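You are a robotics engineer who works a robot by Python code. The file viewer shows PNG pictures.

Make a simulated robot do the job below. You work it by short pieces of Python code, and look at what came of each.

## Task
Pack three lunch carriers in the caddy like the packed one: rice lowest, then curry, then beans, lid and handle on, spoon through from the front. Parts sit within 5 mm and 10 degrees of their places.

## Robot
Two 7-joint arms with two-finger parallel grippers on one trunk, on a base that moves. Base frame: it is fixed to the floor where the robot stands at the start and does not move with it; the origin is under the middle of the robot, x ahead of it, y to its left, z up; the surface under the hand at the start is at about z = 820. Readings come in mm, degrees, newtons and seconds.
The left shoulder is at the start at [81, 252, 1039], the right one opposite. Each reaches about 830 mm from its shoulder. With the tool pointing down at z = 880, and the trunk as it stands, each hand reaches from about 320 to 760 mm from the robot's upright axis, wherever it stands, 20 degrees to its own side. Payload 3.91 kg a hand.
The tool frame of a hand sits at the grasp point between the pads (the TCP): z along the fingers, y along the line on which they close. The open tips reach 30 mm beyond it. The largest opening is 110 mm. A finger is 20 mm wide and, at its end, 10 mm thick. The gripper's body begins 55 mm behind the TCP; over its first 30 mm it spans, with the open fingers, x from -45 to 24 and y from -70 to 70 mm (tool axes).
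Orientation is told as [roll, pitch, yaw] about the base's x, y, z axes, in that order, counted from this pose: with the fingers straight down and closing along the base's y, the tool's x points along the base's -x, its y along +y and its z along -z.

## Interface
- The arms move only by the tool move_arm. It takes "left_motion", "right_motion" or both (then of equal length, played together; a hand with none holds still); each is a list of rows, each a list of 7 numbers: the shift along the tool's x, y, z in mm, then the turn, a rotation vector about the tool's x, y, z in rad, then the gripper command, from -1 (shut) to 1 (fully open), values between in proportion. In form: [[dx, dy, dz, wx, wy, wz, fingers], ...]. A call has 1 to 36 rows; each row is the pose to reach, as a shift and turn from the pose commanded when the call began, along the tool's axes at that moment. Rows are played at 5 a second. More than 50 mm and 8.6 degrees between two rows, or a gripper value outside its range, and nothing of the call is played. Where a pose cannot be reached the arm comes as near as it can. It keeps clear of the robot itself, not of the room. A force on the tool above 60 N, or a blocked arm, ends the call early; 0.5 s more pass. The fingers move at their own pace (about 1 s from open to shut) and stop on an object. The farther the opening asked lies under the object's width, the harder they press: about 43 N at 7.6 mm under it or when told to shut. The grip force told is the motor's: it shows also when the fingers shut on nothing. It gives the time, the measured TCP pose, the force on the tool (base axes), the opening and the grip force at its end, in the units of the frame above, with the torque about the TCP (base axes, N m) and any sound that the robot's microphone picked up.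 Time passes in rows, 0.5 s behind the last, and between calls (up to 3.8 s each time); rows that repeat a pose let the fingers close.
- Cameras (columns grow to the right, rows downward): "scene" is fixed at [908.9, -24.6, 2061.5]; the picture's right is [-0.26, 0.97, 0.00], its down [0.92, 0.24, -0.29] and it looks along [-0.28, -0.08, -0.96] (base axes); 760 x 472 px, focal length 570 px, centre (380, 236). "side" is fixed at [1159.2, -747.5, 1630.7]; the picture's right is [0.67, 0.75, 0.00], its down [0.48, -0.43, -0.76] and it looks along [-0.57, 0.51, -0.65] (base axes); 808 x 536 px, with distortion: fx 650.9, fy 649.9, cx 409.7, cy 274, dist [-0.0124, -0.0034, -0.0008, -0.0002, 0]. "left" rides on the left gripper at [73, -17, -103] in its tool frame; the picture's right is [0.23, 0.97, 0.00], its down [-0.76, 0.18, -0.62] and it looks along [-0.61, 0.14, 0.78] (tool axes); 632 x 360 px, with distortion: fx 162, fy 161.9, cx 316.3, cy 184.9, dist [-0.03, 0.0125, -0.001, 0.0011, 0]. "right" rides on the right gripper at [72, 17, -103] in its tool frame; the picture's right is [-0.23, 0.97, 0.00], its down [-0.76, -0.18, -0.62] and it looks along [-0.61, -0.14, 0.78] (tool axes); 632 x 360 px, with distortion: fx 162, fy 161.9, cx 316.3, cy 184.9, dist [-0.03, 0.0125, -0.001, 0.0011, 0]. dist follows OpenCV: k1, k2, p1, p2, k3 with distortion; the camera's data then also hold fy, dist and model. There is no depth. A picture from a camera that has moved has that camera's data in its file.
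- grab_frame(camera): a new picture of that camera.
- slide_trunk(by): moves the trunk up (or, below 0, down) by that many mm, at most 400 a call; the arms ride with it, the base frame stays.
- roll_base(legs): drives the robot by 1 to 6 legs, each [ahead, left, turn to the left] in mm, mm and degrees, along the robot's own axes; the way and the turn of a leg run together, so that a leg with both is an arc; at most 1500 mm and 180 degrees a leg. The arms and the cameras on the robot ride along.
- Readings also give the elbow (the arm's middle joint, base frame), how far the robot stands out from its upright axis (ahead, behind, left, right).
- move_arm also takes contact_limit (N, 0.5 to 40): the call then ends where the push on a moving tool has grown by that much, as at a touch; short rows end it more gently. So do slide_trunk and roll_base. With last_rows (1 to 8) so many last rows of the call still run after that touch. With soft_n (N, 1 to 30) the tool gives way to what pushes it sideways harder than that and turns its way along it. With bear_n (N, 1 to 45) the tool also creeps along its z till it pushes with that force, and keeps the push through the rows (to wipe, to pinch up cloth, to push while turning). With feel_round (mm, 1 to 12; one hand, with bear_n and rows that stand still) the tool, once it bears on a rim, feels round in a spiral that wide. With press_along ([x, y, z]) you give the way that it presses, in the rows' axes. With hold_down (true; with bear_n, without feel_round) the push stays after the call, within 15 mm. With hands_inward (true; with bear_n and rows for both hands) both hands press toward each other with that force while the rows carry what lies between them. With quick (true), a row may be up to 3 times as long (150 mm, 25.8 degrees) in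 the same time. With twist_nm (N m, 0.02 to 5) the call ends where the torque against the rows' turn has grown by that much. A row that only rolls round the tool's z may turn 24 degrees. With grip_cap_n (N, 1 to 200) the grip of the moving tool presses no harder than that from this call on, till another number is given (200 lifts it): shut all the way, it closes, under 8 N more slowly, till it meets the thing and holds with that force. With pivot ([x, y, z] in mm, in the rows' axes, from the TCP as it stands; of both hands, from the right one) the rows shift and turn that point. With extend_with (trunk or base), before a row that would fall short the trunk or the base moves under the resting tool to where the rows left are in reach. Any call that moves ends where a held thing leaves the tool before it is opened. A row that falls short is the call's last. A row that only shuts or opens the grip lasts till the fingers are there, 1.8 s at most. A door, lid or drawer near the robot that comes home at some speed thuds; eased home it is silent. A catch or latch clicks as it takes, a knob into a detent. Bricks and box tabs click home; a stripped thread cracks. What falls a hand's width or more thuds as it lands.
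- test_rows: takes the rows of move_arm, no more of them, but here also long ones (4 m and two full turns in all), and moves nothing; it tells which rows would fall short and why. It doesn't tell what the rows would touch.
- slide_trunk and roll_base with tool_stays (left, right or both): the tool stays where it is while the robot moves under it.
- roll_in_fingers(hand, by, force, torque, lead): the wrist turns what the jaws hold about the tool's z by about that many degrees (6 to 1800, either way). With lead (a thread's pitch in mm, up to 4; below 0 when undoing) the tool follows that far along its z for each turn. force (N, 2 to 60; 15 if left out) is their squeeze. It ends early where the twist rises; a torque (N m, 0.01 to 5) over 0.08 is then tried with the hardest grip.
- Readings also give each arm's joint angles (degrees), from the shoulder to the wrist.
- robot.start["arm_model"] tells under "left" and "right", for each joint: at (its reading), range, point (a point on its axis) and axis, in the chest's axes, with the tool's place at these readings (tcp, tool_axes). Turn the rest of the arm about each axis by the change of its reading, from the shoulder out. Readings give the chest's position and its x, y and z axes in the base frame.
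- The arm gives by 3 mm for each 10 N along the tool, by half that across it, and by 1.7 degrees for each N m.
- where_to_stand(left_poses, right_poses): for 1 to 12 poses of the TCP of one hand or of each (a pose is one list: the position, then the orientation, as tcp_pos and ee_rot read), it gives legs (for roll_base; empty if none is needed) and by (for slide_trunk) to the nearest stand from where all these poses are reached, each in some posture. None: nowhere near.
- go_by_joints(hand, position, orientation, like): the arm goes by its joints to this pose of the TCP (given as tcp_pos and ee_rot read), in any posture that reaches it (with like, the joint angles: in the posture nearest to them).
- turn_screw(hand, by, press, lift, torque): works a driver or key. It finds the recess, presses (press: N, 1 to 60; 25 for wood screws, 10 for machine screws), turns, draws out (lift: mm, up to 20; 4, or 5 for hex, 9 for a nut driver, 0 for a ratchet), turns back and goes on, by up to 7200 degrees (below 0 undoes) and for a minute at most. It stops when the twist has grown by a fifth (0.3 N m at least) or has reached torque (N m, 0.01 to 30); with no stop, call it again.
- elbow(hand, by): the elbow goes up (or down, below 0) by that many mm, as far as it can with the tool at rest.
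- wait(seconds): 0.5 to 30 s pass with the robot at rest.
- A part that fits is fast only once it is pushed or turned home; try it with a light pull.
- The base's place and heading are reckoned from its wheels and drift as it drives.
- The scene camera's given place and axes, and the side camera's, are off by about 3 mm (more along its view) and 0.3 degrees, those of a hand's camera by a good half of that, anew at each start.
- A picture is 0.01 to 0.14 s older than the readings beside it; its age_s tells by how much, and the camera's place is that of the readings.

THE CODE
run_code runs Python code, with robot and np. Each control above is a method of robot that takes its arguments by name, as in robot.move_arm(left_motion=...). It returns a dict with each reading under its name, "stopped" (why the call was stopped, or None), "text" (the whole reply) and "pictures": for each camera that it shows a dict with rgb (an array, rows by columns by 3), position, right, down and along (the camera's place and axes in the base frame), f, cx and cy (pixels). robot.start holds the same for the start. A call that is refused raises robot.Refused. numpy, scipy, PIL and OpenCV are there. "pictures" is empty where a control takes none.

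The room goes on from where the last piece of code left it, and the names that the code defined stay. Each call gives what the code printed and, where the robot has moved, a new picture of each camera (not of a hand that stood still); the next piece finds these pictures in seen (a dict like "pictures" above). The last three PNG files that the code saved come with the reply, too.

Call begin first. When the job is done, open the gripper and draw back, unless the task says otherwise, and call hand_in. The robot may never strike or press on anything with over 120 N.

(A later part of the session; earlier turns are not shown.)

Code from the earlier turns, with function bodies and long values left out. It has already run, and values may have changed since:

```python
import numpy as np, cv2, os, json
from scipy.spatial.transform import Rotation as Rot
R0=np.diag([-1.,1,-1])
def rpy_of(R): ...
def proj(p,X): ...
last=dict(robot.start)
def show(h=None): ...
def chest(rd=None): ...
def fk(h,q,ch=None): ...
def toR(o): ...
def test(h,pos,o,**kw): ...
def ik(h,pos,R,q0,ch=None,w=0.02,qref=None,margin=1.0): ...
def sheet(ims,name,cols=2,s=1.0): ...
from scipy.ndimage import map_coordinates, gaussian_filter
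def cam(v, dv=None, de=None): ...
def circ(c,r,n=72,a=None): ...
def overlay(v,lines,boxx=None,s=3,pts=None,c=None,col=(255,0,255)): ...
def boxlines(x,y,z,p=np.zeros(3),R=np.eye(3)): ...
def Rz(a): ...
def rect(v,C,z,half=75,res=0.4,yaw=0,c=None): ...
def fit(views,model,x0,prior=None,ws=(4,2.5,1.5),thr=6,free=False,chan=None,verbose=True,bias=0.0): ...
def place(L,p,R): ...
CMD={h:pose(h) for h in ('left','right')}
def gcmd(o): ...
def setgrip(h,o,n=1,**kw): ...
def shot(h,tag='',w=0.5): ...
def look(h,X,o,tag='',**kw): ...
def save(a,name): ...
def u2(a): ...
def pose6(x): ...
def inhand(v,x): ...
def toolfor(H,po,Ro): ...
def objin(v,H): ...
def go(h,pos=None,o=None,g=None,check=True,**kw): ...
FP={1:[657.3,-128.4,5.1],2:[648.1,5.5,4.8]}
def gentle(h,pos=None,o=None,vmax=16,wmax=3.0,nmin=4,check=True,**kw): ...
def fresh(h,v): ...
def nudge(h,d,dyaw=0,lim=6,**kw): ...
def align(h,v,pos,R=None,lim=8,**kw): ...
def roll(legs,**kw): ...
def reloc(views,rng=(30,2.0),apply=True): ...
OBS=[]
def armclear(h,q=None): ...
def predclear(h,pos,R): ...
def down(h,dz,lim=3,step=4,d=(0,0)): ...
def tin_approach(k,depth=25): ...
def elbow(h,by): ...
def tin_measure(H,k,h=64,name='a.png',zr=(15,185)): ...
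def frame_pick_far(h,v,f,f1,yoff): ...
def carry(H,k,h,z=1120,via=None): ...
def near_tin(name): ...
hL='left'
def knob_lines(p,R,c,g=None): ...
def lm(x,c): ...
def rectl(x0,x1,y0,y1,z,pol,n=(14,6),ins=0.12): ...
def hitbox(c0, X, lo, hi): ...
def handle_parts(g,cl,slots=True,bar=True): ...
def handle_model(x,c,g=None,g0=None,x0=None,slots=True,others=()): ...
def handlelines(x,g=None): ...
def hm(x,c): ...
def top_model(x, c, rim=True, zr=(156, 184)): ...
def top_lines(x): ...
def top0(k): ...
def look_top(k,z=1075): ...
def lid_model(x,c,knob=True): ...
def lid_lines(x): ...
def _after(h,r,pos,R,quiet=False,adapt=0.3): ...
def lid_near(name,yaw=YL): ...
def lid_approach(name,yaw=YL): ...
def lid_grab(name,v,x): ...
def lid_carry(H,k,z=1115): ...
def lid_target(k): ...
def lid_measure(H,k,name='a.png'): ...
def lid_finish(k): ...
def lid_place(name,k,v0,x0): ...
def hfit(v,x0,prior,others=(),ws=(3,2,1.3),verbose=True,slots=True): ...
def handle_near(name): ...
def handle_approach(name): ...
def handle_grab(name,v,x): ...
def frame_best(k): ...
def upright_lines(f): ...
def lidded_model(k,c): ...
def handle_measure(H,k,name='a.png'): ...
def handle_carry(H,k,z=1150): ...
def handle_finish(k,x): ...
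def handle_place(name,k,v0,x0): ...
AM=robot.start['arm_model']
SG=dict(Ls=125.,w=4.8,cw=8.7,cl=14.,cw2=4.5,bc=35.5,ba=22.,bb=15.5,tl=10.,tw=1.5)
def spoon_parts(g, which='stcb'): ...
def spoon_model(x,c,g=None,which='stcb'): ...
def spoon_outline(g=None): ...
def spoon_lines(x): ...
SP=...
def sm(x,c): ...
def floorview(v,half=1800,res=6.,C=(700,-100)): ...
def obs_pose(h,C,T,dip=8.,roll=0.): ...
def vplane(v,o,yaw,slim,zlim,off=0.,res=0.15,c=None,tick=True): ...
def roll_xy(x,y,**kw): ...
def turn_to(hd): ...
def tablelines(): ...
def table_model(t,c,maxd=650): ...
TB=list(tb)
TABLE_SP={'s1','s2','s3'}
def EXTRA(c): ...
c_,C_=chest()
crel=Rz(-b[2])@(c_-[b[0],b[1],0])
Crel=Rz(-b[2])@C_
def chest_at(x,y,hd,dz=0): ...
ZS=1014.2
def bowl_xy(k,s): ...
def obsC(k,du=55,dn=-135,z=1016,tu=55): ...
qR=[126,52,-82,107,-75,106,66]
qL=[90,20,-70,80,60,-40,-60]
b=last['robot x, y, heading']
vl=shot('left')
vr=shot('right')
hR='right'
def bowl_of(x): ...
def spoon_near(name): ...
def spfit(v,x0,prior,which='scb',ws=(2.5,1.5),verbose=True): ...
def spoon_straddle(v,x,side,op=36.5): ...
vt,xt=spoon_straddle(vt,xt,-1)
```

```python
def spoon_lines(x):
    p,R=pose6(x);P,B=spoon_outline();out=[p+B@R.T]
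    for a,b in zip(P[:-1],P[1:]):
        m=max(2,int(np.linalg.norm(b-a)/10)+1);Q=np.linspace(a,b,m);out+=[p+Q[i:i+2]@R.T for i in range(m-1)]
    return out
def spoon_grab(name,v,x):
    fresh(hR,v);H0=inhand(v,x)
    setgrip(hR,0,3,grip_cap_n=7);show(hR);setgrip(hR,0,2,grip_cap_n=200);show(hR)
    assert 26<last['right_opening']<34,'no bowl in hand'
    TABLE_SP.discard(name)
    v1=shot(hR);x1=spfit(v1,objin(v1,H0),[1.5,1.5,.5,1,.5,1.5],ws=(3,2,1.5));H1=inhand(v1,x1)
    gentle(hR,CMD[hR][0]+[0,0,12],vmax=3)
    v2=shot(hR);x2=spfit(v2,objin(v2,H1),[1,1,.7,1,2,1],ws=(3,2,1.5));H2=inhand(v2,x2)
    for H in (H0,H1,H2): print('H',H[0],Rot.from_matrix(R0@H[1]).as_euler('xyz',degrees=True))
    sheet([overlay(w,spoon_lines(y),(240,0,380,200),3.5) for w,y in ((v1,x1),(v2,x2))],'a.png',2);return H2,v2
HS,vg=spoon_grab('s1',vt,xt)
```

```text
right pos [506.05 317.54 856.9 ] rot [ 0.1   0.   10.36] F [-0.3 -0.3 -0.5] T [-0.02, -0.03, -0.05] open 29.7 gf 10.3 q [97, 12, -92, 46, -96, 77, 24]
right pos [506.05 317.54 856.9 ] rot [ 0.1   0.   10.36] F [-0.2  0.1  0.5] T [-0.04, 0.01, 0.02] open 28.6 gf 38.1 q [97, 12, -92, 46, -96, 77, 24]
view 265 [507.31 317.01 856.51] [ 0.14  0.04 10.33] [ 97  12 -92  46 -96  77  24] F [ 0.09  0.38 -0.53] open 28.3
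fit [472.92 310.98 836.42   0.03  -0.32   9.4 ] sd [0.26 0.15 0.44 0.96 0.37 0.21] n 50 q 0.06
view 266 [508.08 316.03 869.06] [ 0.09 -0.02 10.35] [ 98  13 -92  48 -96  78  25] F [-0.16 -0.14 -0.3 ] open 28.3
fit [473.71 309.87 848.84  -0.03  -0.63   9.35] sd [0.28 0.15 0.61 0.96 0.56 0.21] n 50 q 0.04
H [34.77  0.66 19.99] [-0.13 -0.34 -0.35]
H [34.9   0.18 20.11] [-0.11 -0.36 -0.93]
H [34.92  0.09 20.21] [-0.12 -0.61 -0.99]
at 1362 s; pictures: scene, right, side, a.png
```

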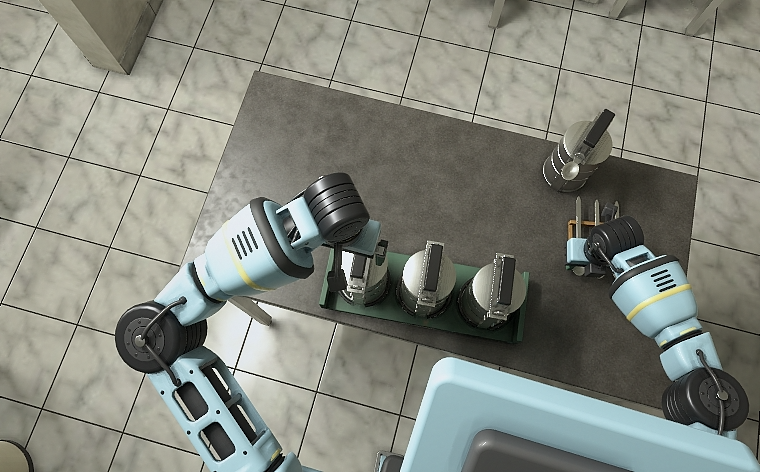

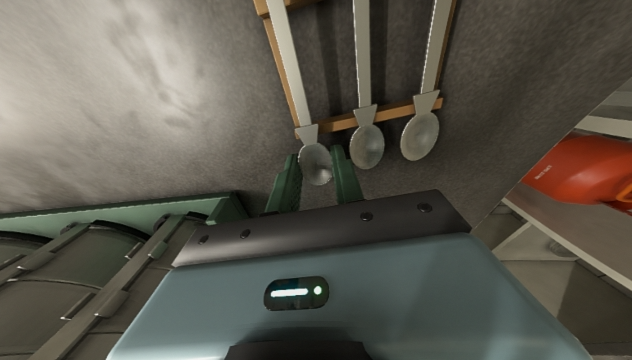

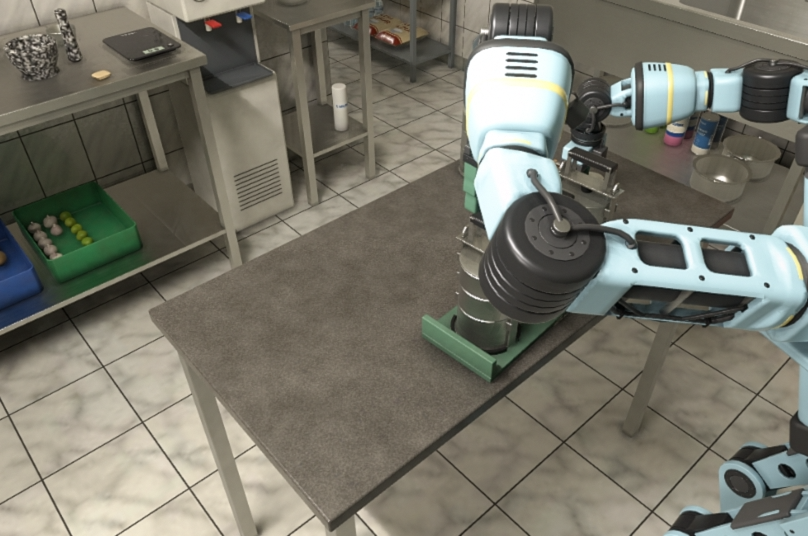

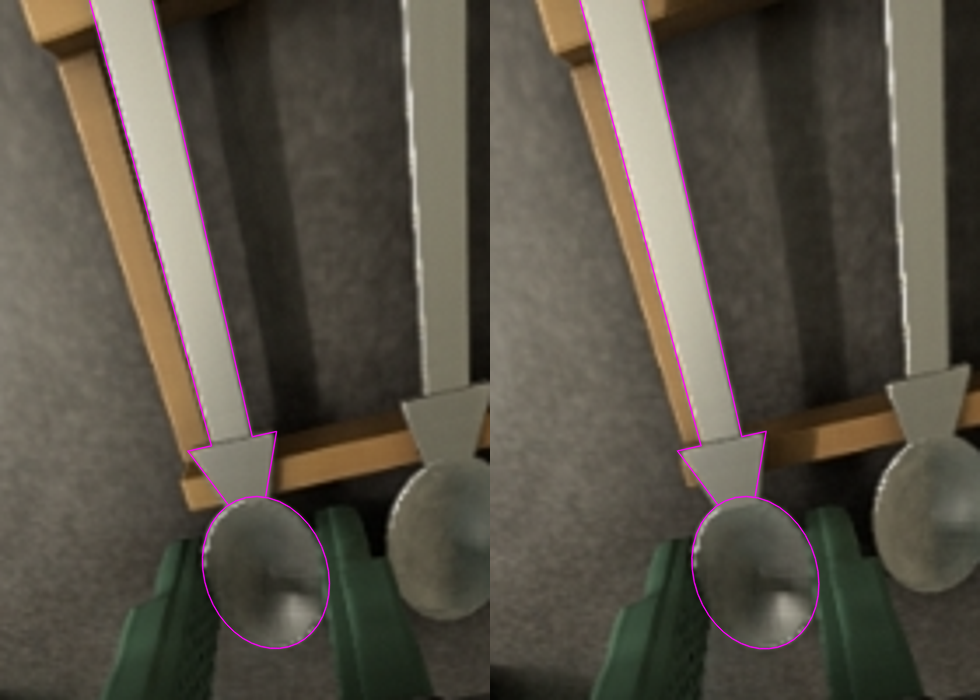

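```python
_x=objin(vg,HS);_x[3]=0;_x[4]=-0.3;HS=inhand(vg,_x)
OBS[:]=[[*(frame_best(k)[:2]+s*u2(FP[k][2])),z] for k in (1,2,3) for s,z in ((-43,1057),(0,1057),(43,1057),(63,1009),(-63,1009))]
def spoon_goal(k,tip_u,z=ZS,dn=0.):
    f=frame_best(k);return np.array([*(f[:2]+(tip_u+SG['Ls'])*u2(f[2])+dn*u2(f[2]+90)),z]),Rz(f[2])
def spoon_own(H,tag=''):
    v=shot(hR);x0=objin(v,H)
    x=fit([v],lambda x,c:[(X,Xo,0) for X,Xo,_ in spoon_model(x,c,which='scb')],x0,prior=[.5,.5,.4,.5,.4,1],ws=(2,1.3),verbose=False);Hn=inhand(v,x)
    print(tag,'in hand',Hn[0],Rot.from_matrix(R0@Hn[1]).as_euler('xyz',degrees=True),'n',fit.n,'open',v['open']);return v,x
gentle(hR,CMD[hR][0]+[70,15,45],vmax=10)
gentle(hR,[760,345,1000],[0,0,7],vmax=18)
p,R=toolfor(HS,*spoon_goal(3,55+30))
gentle(hR,[p[0]-10,330,p[2]],R,vmax=16)
print(test(hR,p,R)[:200])
gentle(hR,p,R,vmax=14)
vo,xo=spoon_own(HS);print(np.array(last['right_tcp_pos'])-p)
sheet([overlay(w,spoon_lines(objin(w,HS)),(240,0,380,200),3.5) for w in (vg,vo)],'a.png',2)
```

```text
Traceback (most recent call last):
  File "code144", line 12, in <module>
    gentle(hR,[p[0]-10,330,p[2]],R,vmax=16)
    ~~~~~~^^^^^^^^^^^^^^^^^^^^^^^^^^^^^^^^^
  File "code38", line 17, in gentle
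    if 'every row is in reach' not in t: raise RuntimeError('reach: '+t)
                                         ^^^^^^^^^^^^^^^^^^^^^^^^^^^^^^^
RuntimeError: reach: right hand would fall short: row 9, 10, 11, 12 (row 9: joint 4 at its end (1 is at the shoulder); short by 7.0 mm and 0.0 degrees; the last pose is in reach with the trunk moved by 50.0 mm; with extend_with the robot looks for a place from which the rows are in reach)
at 1369 s; pictures: scene, right, side
```

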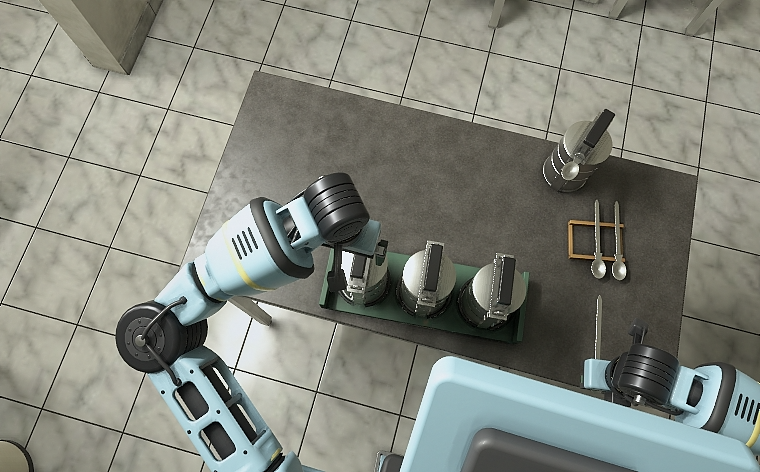

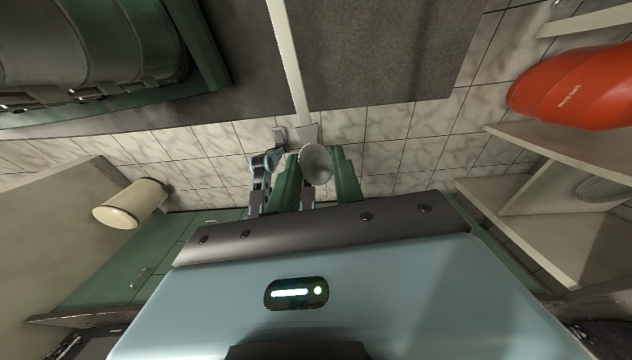

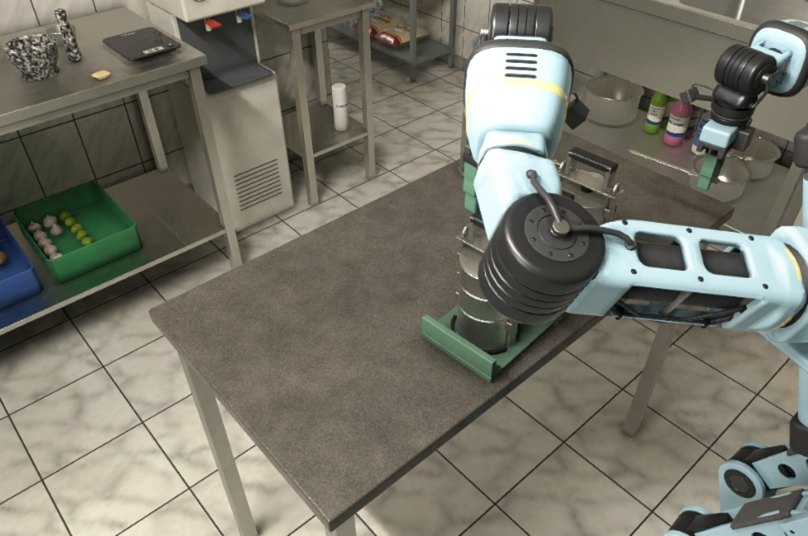

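```python
p,R=toolfor(HS,*spoon_goal(3,55+25))
gentle(hR,[830,265,p[2]],R,vmax=14)
gentle(hR,[p[0]-3,215,p[2]],R,vmax=12)
gentle(hR,p,R,vmax=10)
vo,xo=spoon_own(HS);print(np.array(last['right_tcp_pos'])-p)
sheet([overlay(w,spoon_lines(objin(w,HS)),(240,0,380,200),3.5) for w in (vg,vo)],'a.png',2)
CA,TA=obsC(3,du=75,dn=-125,z=1024);pA,RA=obs_pose('left',CA,TA,dip=0)
print(pA,'tips',pA+30*RA[:,2],'wrist',pA-190*RA[:,2]);show(hL)
pI=pA-70*RA[:,2]+[0,0,70]
print(test(hL,pI,RA)[:400])
```

```text
view 267 [ 879.46  160.41 1035.48] [-0.04  0.2   6.01] [116  10 -88 128 -84  90 112] F [-0.18  0.19 -0.41] open 28.3
 in hand [34.93  0.13 20.11] [-0.03 -0.55 -0.98] n 50 open 28.3
[1.16 1.07 1.66]
[ 700.95  103.21 1092.05] tips [ 683.39  127.45 1090.04] wrist [ 812.15  -50.33 1104.8 ]
left pos [ 677.95 -149.   1157.9 ] rot [  0.2    0.1  179.96] F [-0.4 -0.2  0.7] T [0.02, 0.01, 0.0] open 109.9 gf 0.0 q [124, 57, -81, 104, 103, -108, 49]
left hand would fall short: row 10, 11, 12, 13 (row 10: joint 4 at its end (1 is at the shoulder); short by 14.0 mm and 7.0 degrees; the last pose is in reach with the trunk moved by 50.0 mm; with extend_with the robot looks for a place from which the rows are in reach)
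at 1376 s; pictures: scene, right, side, a.png
```

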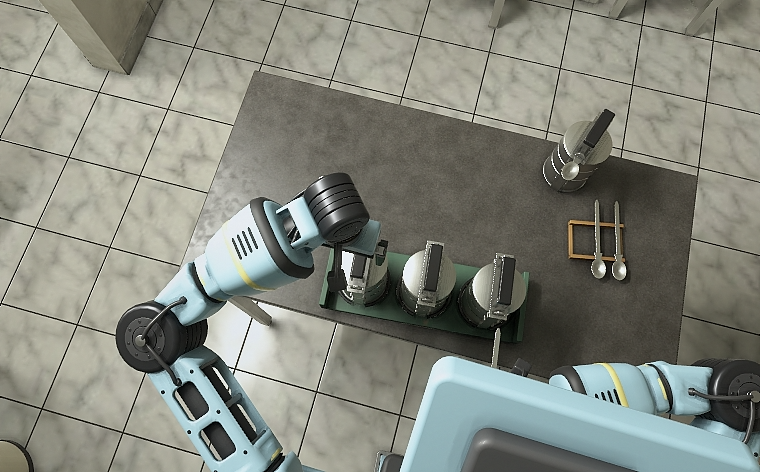

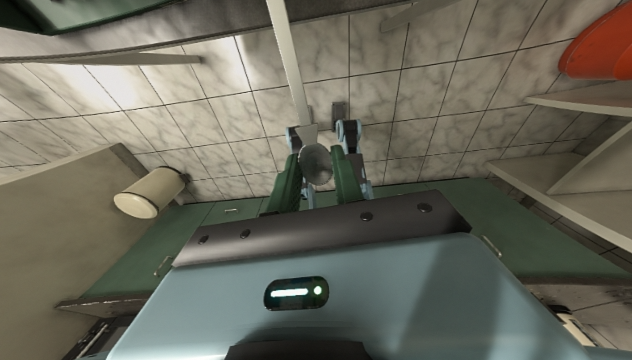

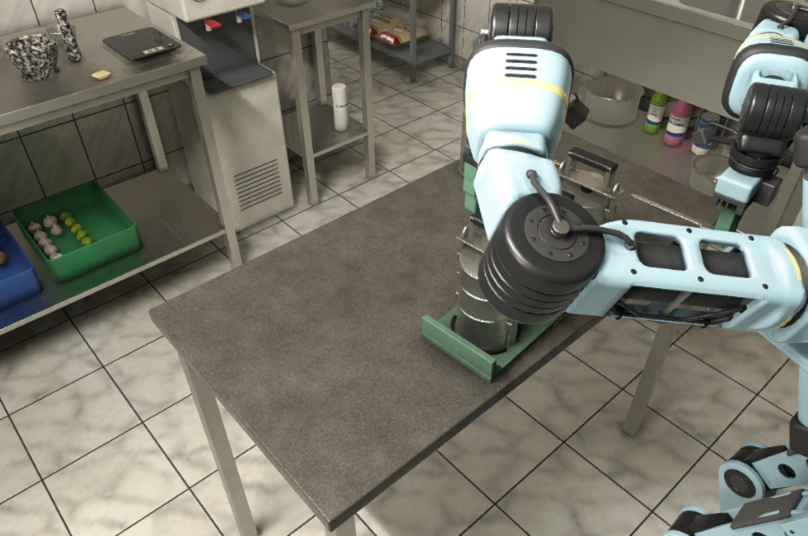

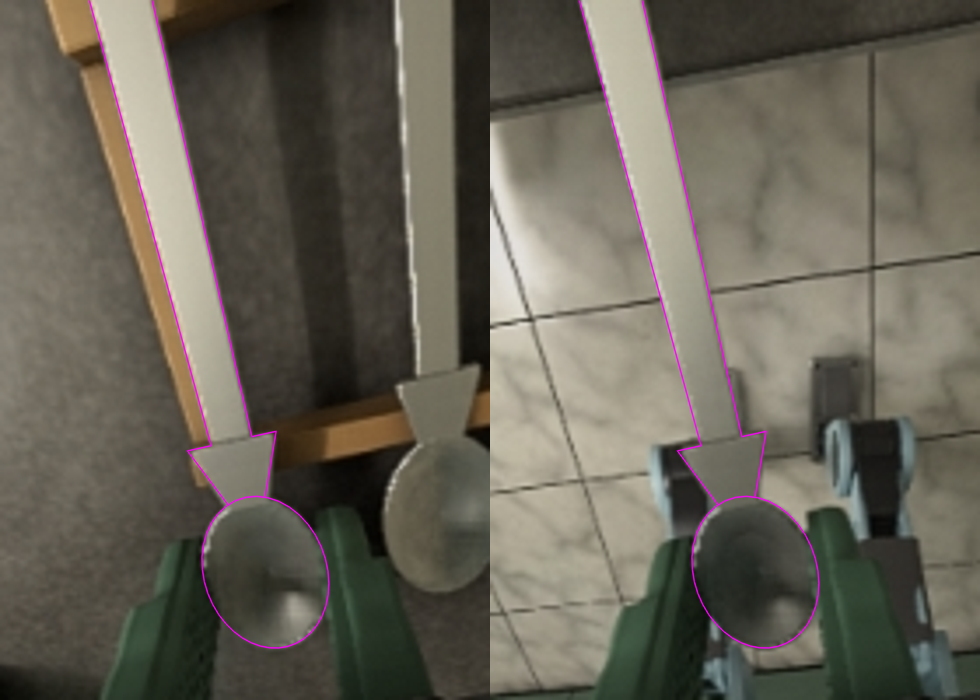

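```python
roll([[-62.,0.,0.]])
vl=shot('left');reloc([vl],rng=(6,0.5))
show(hR);show(hL)
pI=pA-70*RA[:,2]+[0,0,70]
print(test(hL,pI,RA)[:300]);print(predclear(hL,pA,RA))
```

```text
base [1200.75  166.17  179.46] stopped None out [510.0, 280.0, 588.0, 343.0]
view 268 [ 741.24 -149.19 1158.8 ] [   0.22    0.15 -179.97] [ 124   57  -81  104  103 -108   49] F [ 0.04 -0.26  0.2 ] open 109.9
coarse [0. 0. 0.] 823 median 528
map seen at [ 0.41 -2.39 -0.16]
ODO -0.19 [35.87 26.94  0.  ] base [1200.54  168.56  179.61]
right pos [ 940.81  161.7  1035.4 ] rot [0.2  0.1  6.31] F [ 0.5  0.  -0.7] T [-0.01, -0.01, 0.02] open 28.3 gf 37.7 q [116, 9, -88, 128, -84, 90, 112]
left pos [ 741.9  -148.66 1159.2 ] rot [   0.2     0.1  -179.79] F [0.2 0.1 0.5] T [-0.01, 0.01, 0.0] open 109.9 gf 0.0 q [124, 57, -81, 104, 103, -108, 49]
every row is in reach
(72, np.float64(0.0), [66, 47, -54, 124, 36, -22, 28])
at 1378 s; pictures: scene, right, left, side
```

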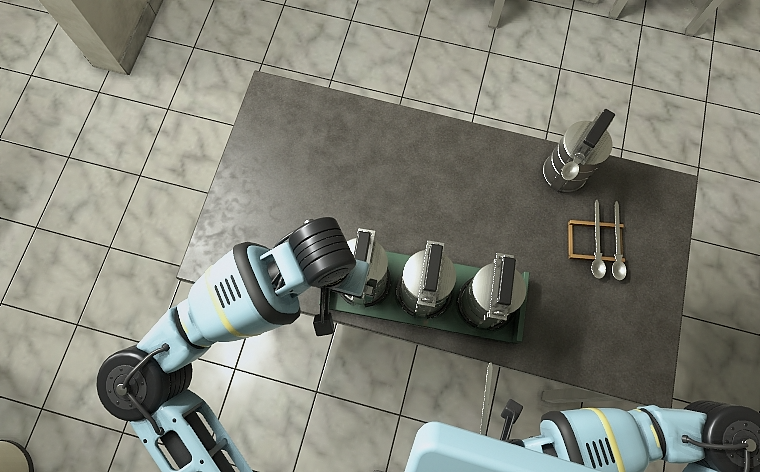

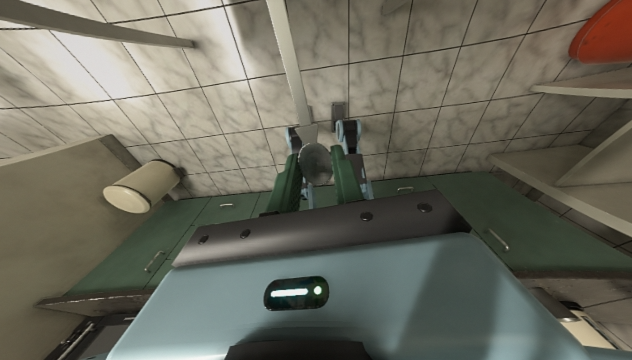

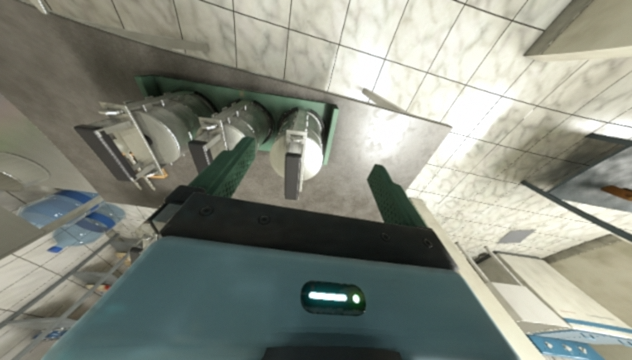

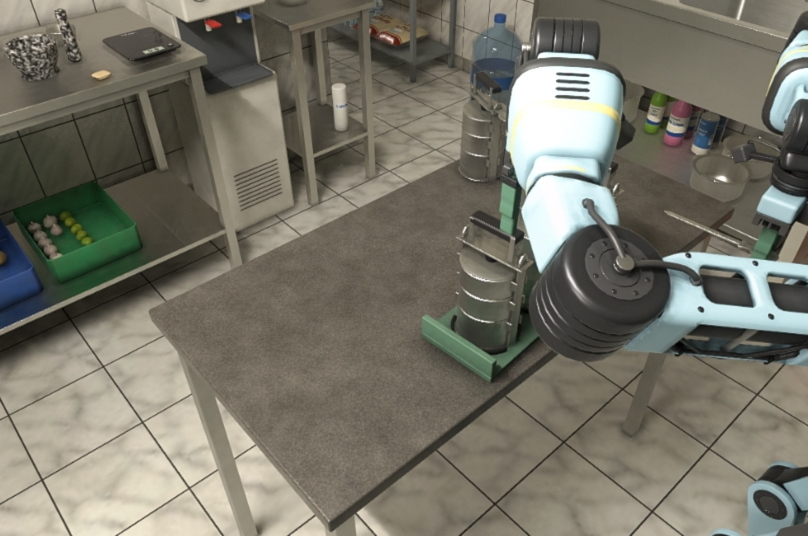

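```python
def handboxes(h,op):
    o=op/2;s=1 if h=='right' else -1
    return [([-10,-o-17,-55],[10,o+17,30]),([-45,-max(65,o+15),-90],[24,max(65,o+15),-55]),([-40,-40,-150],[40,40,-90]),([64,s*19-16,-130],[96,s*19+16,-97]),([20,s*19-12,-140],[70,s*19+12,-105])]
def boxpts(lo,hi,d=7):
    g=[np.linspace(a,b,max(2,int((b-a)/d)+1)) for a,b in zip(lo,hi)];X=np.stack(np.meshgrid(*g,indexing='ij'),-1).reshape(-1,3)
    return X[((np.abs(X-lo)<1e-6)|(np.abs(X-hi)<1e-6)).any(1)]
SPOONED=set()
def carrierpts():
    O=[]
    for k in (1,2,3):
        f=frame_best(k);L=[boxpts([-43,-14,1009],[43,14,1058]),boxpts([-63,-17,1005],[63,17,1009]),boxpts([52,-10,900],[59,10,1027]),boxpts([-59,-10,900],[-52,10,1027])]+[circ([0,0,z],51,40) for z in (990,970,950,930,900)]
        if k in SPOONED: L.append(boxpts([55,-16,1006],[116,16,1016]))
        O.append(np.concatenate(L)@Rz(f[2]).T+[f[0],f[1],0])
    return np.concatenate(O)
def hand_dist(h,p,R,op,O):
    Q=(O-p)@R;return min(np.linalg.norm(np.maximum(np.maximum(np.array(lo)-Q,Q-np.array(hi)),0),axis=1).min() for lo,hi in handboxes(h,op))
def rightpts(p=None,R=None):
    if p is None: p,R=CMD[hR]
    return p+np.concatenate([boxpts(lo,hi) for lo,hi in handboxes(hR,30)]+[boxpts([-25,-16,18],[165,16,24]),boxpts([-52,-52,-245],[52,52,-150],12)])@R.T
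def lclear(p,R,pr=None,Rr=None): return round(hand_dist(hL,p,R,8,carrierpts())),round(hand_dist(hL,p,R,8,rightpts(pr,Rr)))
pr,Rr=toolfor(HS,*spoon_goal(3,55+6))
print('at I',lclear(pI,RA),'at A',lclear(pA,RA,pr,Rr),[ (t,lclear(pA,RA,*toolfor(HS,*spoon_goal(3,t)))[1]) for t in (45,20,0,-20,-45)])
setgrip(hL,8)
go(hL,pI,RA,step=15,dstep=5);print(armclear(hL))
go(hL,pA+[0,0,25],RA,step=10)
w=look(hL,pA,RA,step=6);print(armclear(hL))
f=frame_best(3);save(vplane(w,f,f[2],(-70,150),(985,1062),res=0.18),'a.png')
```

```text
at I (99, 93) at A (14, 42) [(45, 28), (20, 8), (0, 0), (-20, 0), (-45, 0)]
147.31948196994486
view 269 [ 700.82  103.26 1092.9 ] [ -1.41 -86.18 127.44] [ 76  51 -67 124  20 -18  50] F [0.08 0.   0.33] open 9.3
74.97644988983271
at 1390 s; pictures: scene, left, side, a.png
```

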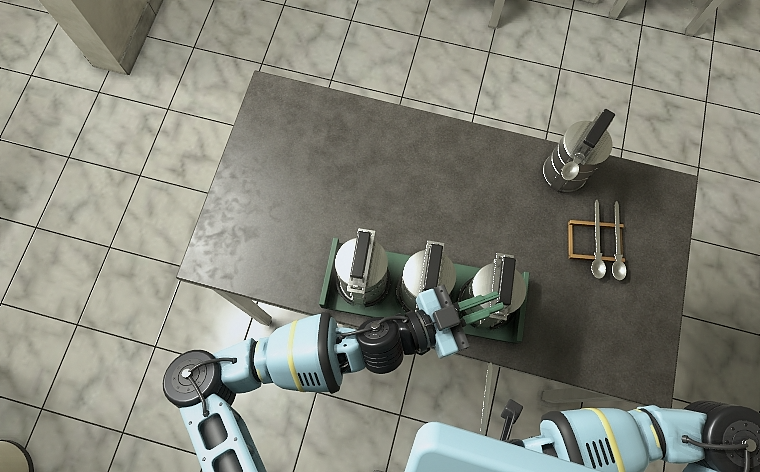

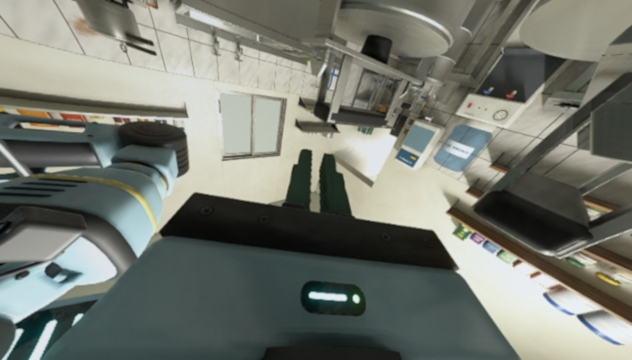

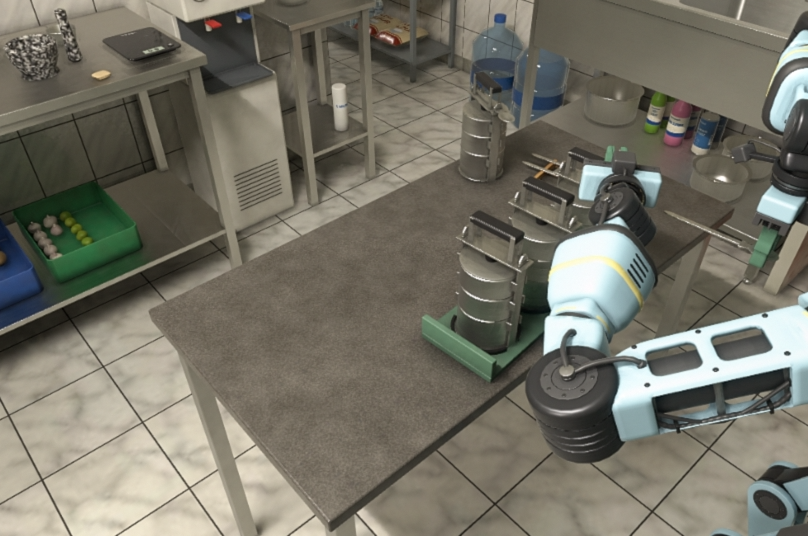

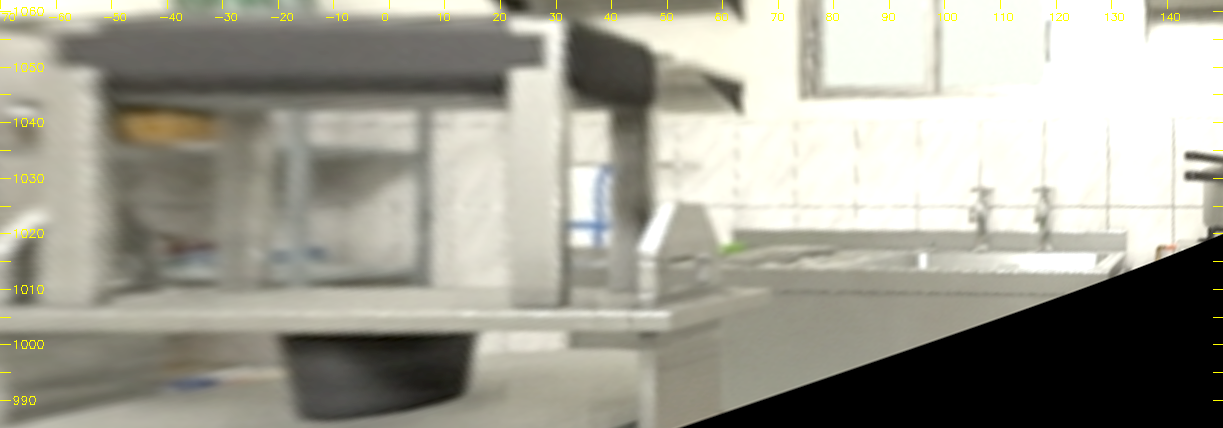

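```python
def poseA(k,z=1006,du=80,dn=-130,dip=1,tu=50): return obs_pose('left',*obsC(k,du=du,dn=dn,z=z,tu=tu),dip=dip,roll=13)
pr,Rr=toolfor(HS,*spoon_goal(3,55+3))
for z in (1000,1006,1012):
    for du in (70,85,100):
        print(z,du,lclear(*poseA(3,z,du),pr,Rr),end=' | ')
pA,RA=poseA(3,1006,85);cl=lclear(pA,RA,pr,Rr);print(cl);assert min(cl)>=10
go(hL,pA+[0,0,12],RA,step=5,dstep=3)
wA0=look(hL,pA,RA,step=4)
p,R=toolfor(HS,*spoon_goal(3,55+15));gentle(hR,p,R,vmax=9)
wA=shot(hL);show(hR)
save(vplane(wA,f,f[2],(20,190),(995,1035),res=0.13),'a.png')
```

```text
1000 70 (14, 22) | 1000 85 (22, 11) | 1000 100 (35, 1) | 1006 70 (18, 22) | 1006 85 (24, 11) | 1006 100 (36, 1) | 1012 70 (21, 21) | 1012 85 (26, 10) | 1012 100 (36, 0) | (24, 11)
view 270 [ 725.11   99.82 1086.57] [ 98.67 -77.13  31.67] [ 62  49 -58 130   1 -21  46] F [ 0.25 -0.1  -0.02] open 9.3
view 271 [ 725.12   99.82 1086.57] [ 98.67 -77.13  31.67] [ 62  49 -58 130   1 -21  46] F [ 0.22 -0.25  0.03] open 9.3
right pos [ 869.4   158.83 1033.6 ] rot [0.1  0.7  5.61] F [-0.6 -0.2  0.2] T [0.01, -0.03, 0.0] open 28.3 gf 37.6 q [114, 12, -88, 117, -86, 91, 99]
at 1398 s; pictures: scene, right, left, side, a.png
```

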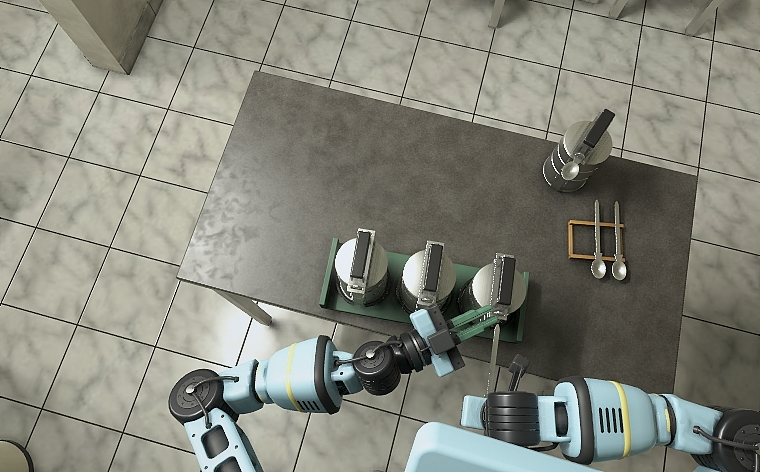

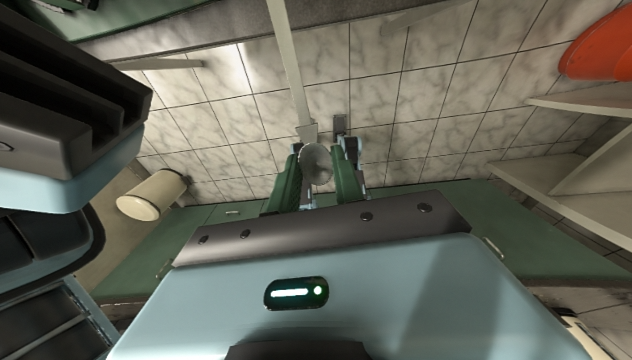

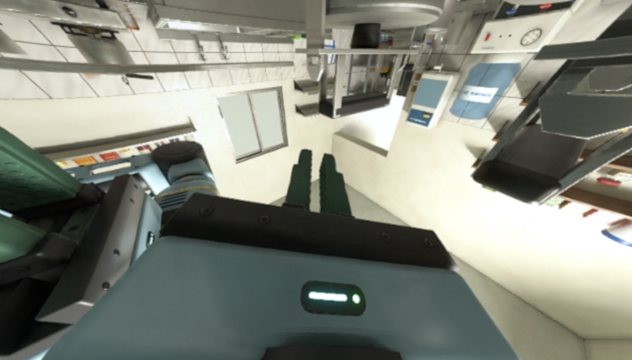

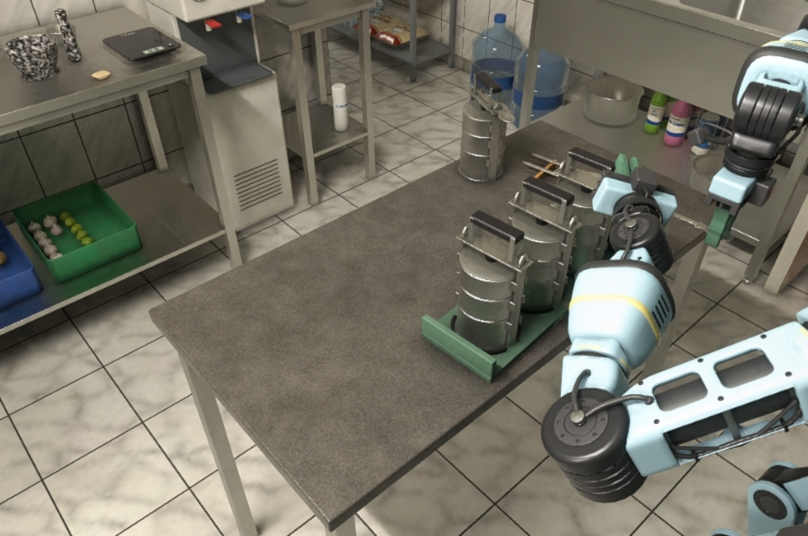

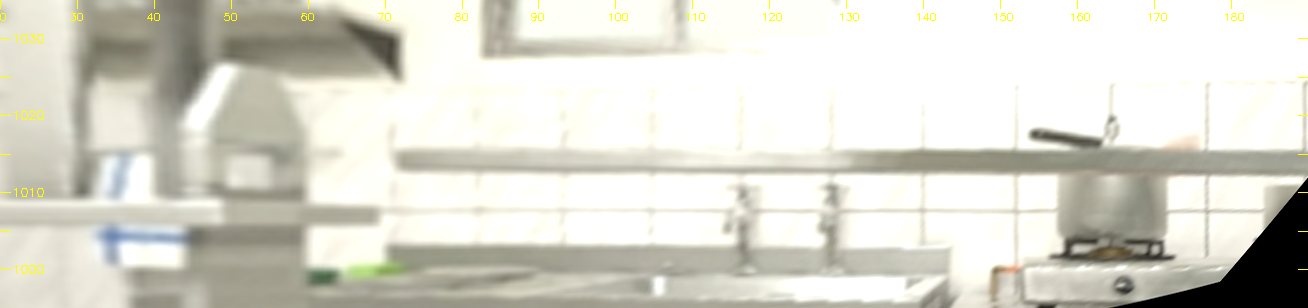

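```python
def zprofile(v,f,u0,u1,off=0.,zlim=(1000,1032),dn=None,c=None):
    c=c or cam(v);zs=np.arange(*zlim,0.1);us=np.linspace(u0,u1,15);U,Z=np.meshgrid(us,zs)
    N=np.full(U.size,off) if dn is None else np.tile(np.linspace(*dn,15),len(zs))
    X=np.c_[U.ravel(),N,np.zeros(U.size)]@Rz(f[2]).T+[f[0],f[1],0];X[:,2]=Z.ravel();uv=proj(c,X)
    g=v['rgb'].astype(float).mean(2);return zs,map_coordinates(g,[uv[:,1],uv[:,0]],order=3,mode='nearest').reshape(U.shape).mean(1)
def zedges(zs,pr,thr=8):
    g=np.gradient(gaussian_filter(pr,2))*10;out=[]
    for i in range(3,len(g)-3):
        if abs(g[i])>thr and abs(g[i])==np.abs(g[max(0,i-6):i+7]).max(): out.append((round(float(zs[i]),1),int(g[i])))
    return out
for u0,u1 in [(73,77),(80,90),(96,104),(120,125),(131,138),(142,150),(175,185)]: print('shank',u0,u1,zedges(*zprofile(wA,f,u0,u1,zlim=(1009.5,1019)),thr=15))
print('slot',zedges(*zprofile(wA,f,54.5,54.5,dn=(-2,3),zlim=(1003,1030))))
print('plate end',zedges(*zprofile(wA,f,62,62,dn=(12,16),zlim=(1003,1012))))
for u0,u1 in [(50,58),(20,35),(0,15),(-30,-20),(-55,-45)]: print('plate side',u0,u1,zedges(*zprofile(wA,f,u0,u1,off=-16.5,zlim=(1002,1012))))
sheet([vplane(wA,f,f[2],(40,90),(1002,1030),res=0.06),vplane(wA,f,f[2],(-75,45),(995,1030),res=0.144)],'a.png',1)
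```

```text
shank 73 77 [(1012.7, -88), (1015.7, 67)]
shank 80 90 [(1012.6, -88), (1015.9, 46)]
shank 96 104 [(1012.5, -97), (1015.9, 35)]
shank 120 125 [(1012.4, -108), (1013.4, 70), (1015.1, 41), (1016.2, 16)]
shank 131 138 [(1012.4, -132), (1015.6, 116)]
shank 142 150 [(1012.4, -133), (1015.6, 149)]
shank 175 185 [(1012.2, -142), (1015.5, 117)]
slot [(1003.3, -17), (1005.9, 41), (1008.9, -43), (1010.5, 46), (1014.8, -35), (1016.3, 27), (1026.2, -39), (1028.5, -8)]
plate end [(1003.3, 22), (1005.7, -14), (1007.2, -29), (1008.4, 46)]
plate side 50 58 [(1003.8, -81), (1004.9, 57), (1007.9, 45), (1008.9, -37)]
plate side 20 35 [(1005.5, 77), (1008.8, -58), (1011.5, -8)]
plate side 0 15 [(1003.3, -10), (1005.4, 98), (1008.9, -91)]
plate side -30 -20 [(1004.3, -12), (1005.9, 47), (1008.9, -70), (1010.4, 22)]
plate side -55 -45 [(1002.5, 39), (1003.8, -49), (1005.8, 32), (1007.9, 20), (1009.0, -38)]
at 1398 s; pictures: a.png
```

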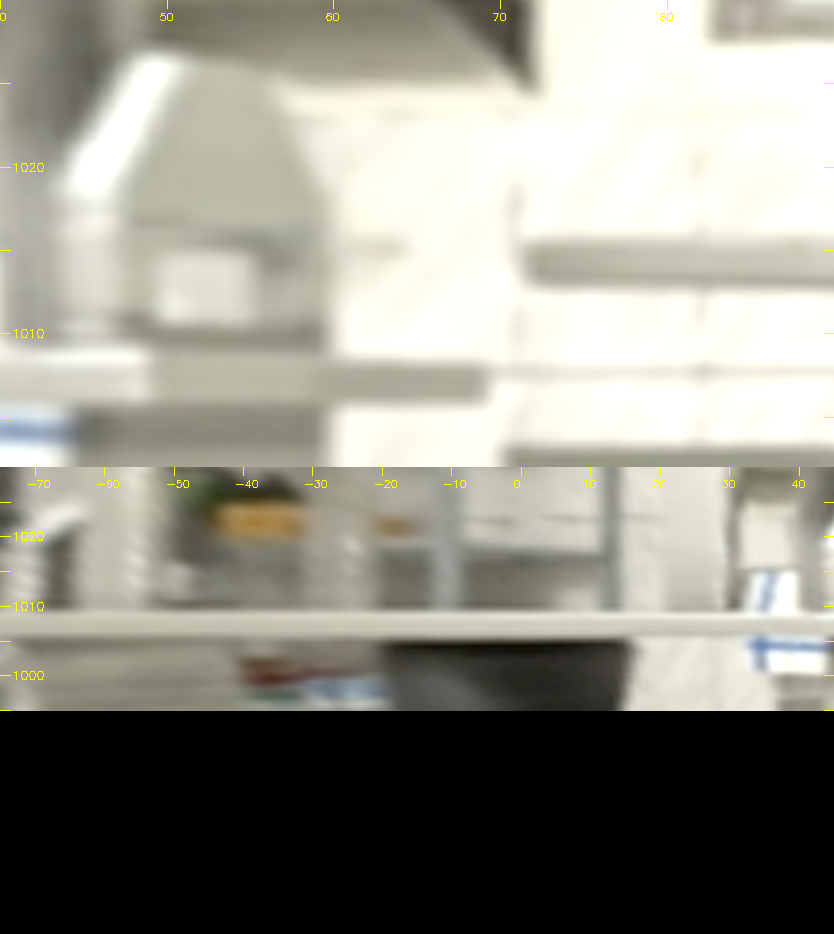

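```python
def poseH(k): return obs_pose('left',*obsC(k,du=55,dn=-125,z=1085,tu=55),dip=-6,roll=13)
pH,RH=poseH(3);cl=lclear(pH,RH);print(cl,pH,lclear((pA+pH)/2,RA));assert min(cl)>=12
wH=look(hL,pH,RH,step=8,dstep=3)
def front_lines(f,z0=0.):
    p=np.array([f[0],f[1],z0]);R=Rz(f[2]);L=boxlines([-62.7,62.7],[-16.5,16.5],[1008.7,1008.7],p,R)
    for s in (1,-1):
        for x in (s*52.3,s*55.3):
            L.append(p+np.array([[x,-9.8,1008.7],[x,-9.8,1017.5],[x,-3.7,1026.2],[x,3.7,1026.2],[x,9.8,1017.5],[x,9.8,1008.7]])@R.T)
        L.append(p+np.array([[s*55.3,-6,1011],[s*55.3,6,1011],[s*55.3,6,1016.3],[s*55.3,-6,1016.3],[s*55.3,-6,1011]])@R.T)
    return L
vo,xo=spoon_own(HS);xo=objin(vo,HS)
ims=[rect(wH,f[:2]+80*u2(f[2]),z,half=50,res=0.14,yaw=f[2]) for z in (1008.7,1015.5)]
for a in ims:
    n_=a.shape[0]
    for y in range(-20,21,5): cv2.line(a,(int(n_/2+y/0.14),0),(int(n_/2+y/0.14),n_ if y==0 else 12),(255,0,255),1)
sheet(ims,'a.png',2)
c=cam(wH);uv=proj(c,np.array([[*(f[:2]+70*u2(f[2])),1014]]))[0].astype(int)
save(overlay(wH,front_lines(f)+spoon_lines(xo),(uv[0]-90,max(uv[1]-45,0),uv[0]+70,uv[1]+45),7),'b.png')
```

```text
(42, 21) [ 700.83  134.17 1118.73] (35, 19)
view 272 [ 702.06  134.42 1117.57] [ 29.14 -65.39  85.47] [ 120   46 -103  120   59  -16   24] F [-0.05 -0.02 -0.18] open 9.3
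view 273 [ 871.34  157.81 1034.08] [0.08 0.64 5.69] [114  12 -88 117 -86  90  99] F [ 0.04  0.29 -0.24] open 28.3
 in hand [34.63  0.37 20.06] [-0.08 -0.5  -0.89] n 37 open 28.3
at 1402 s; pictures: scene, left, side, a.png, b.png
```

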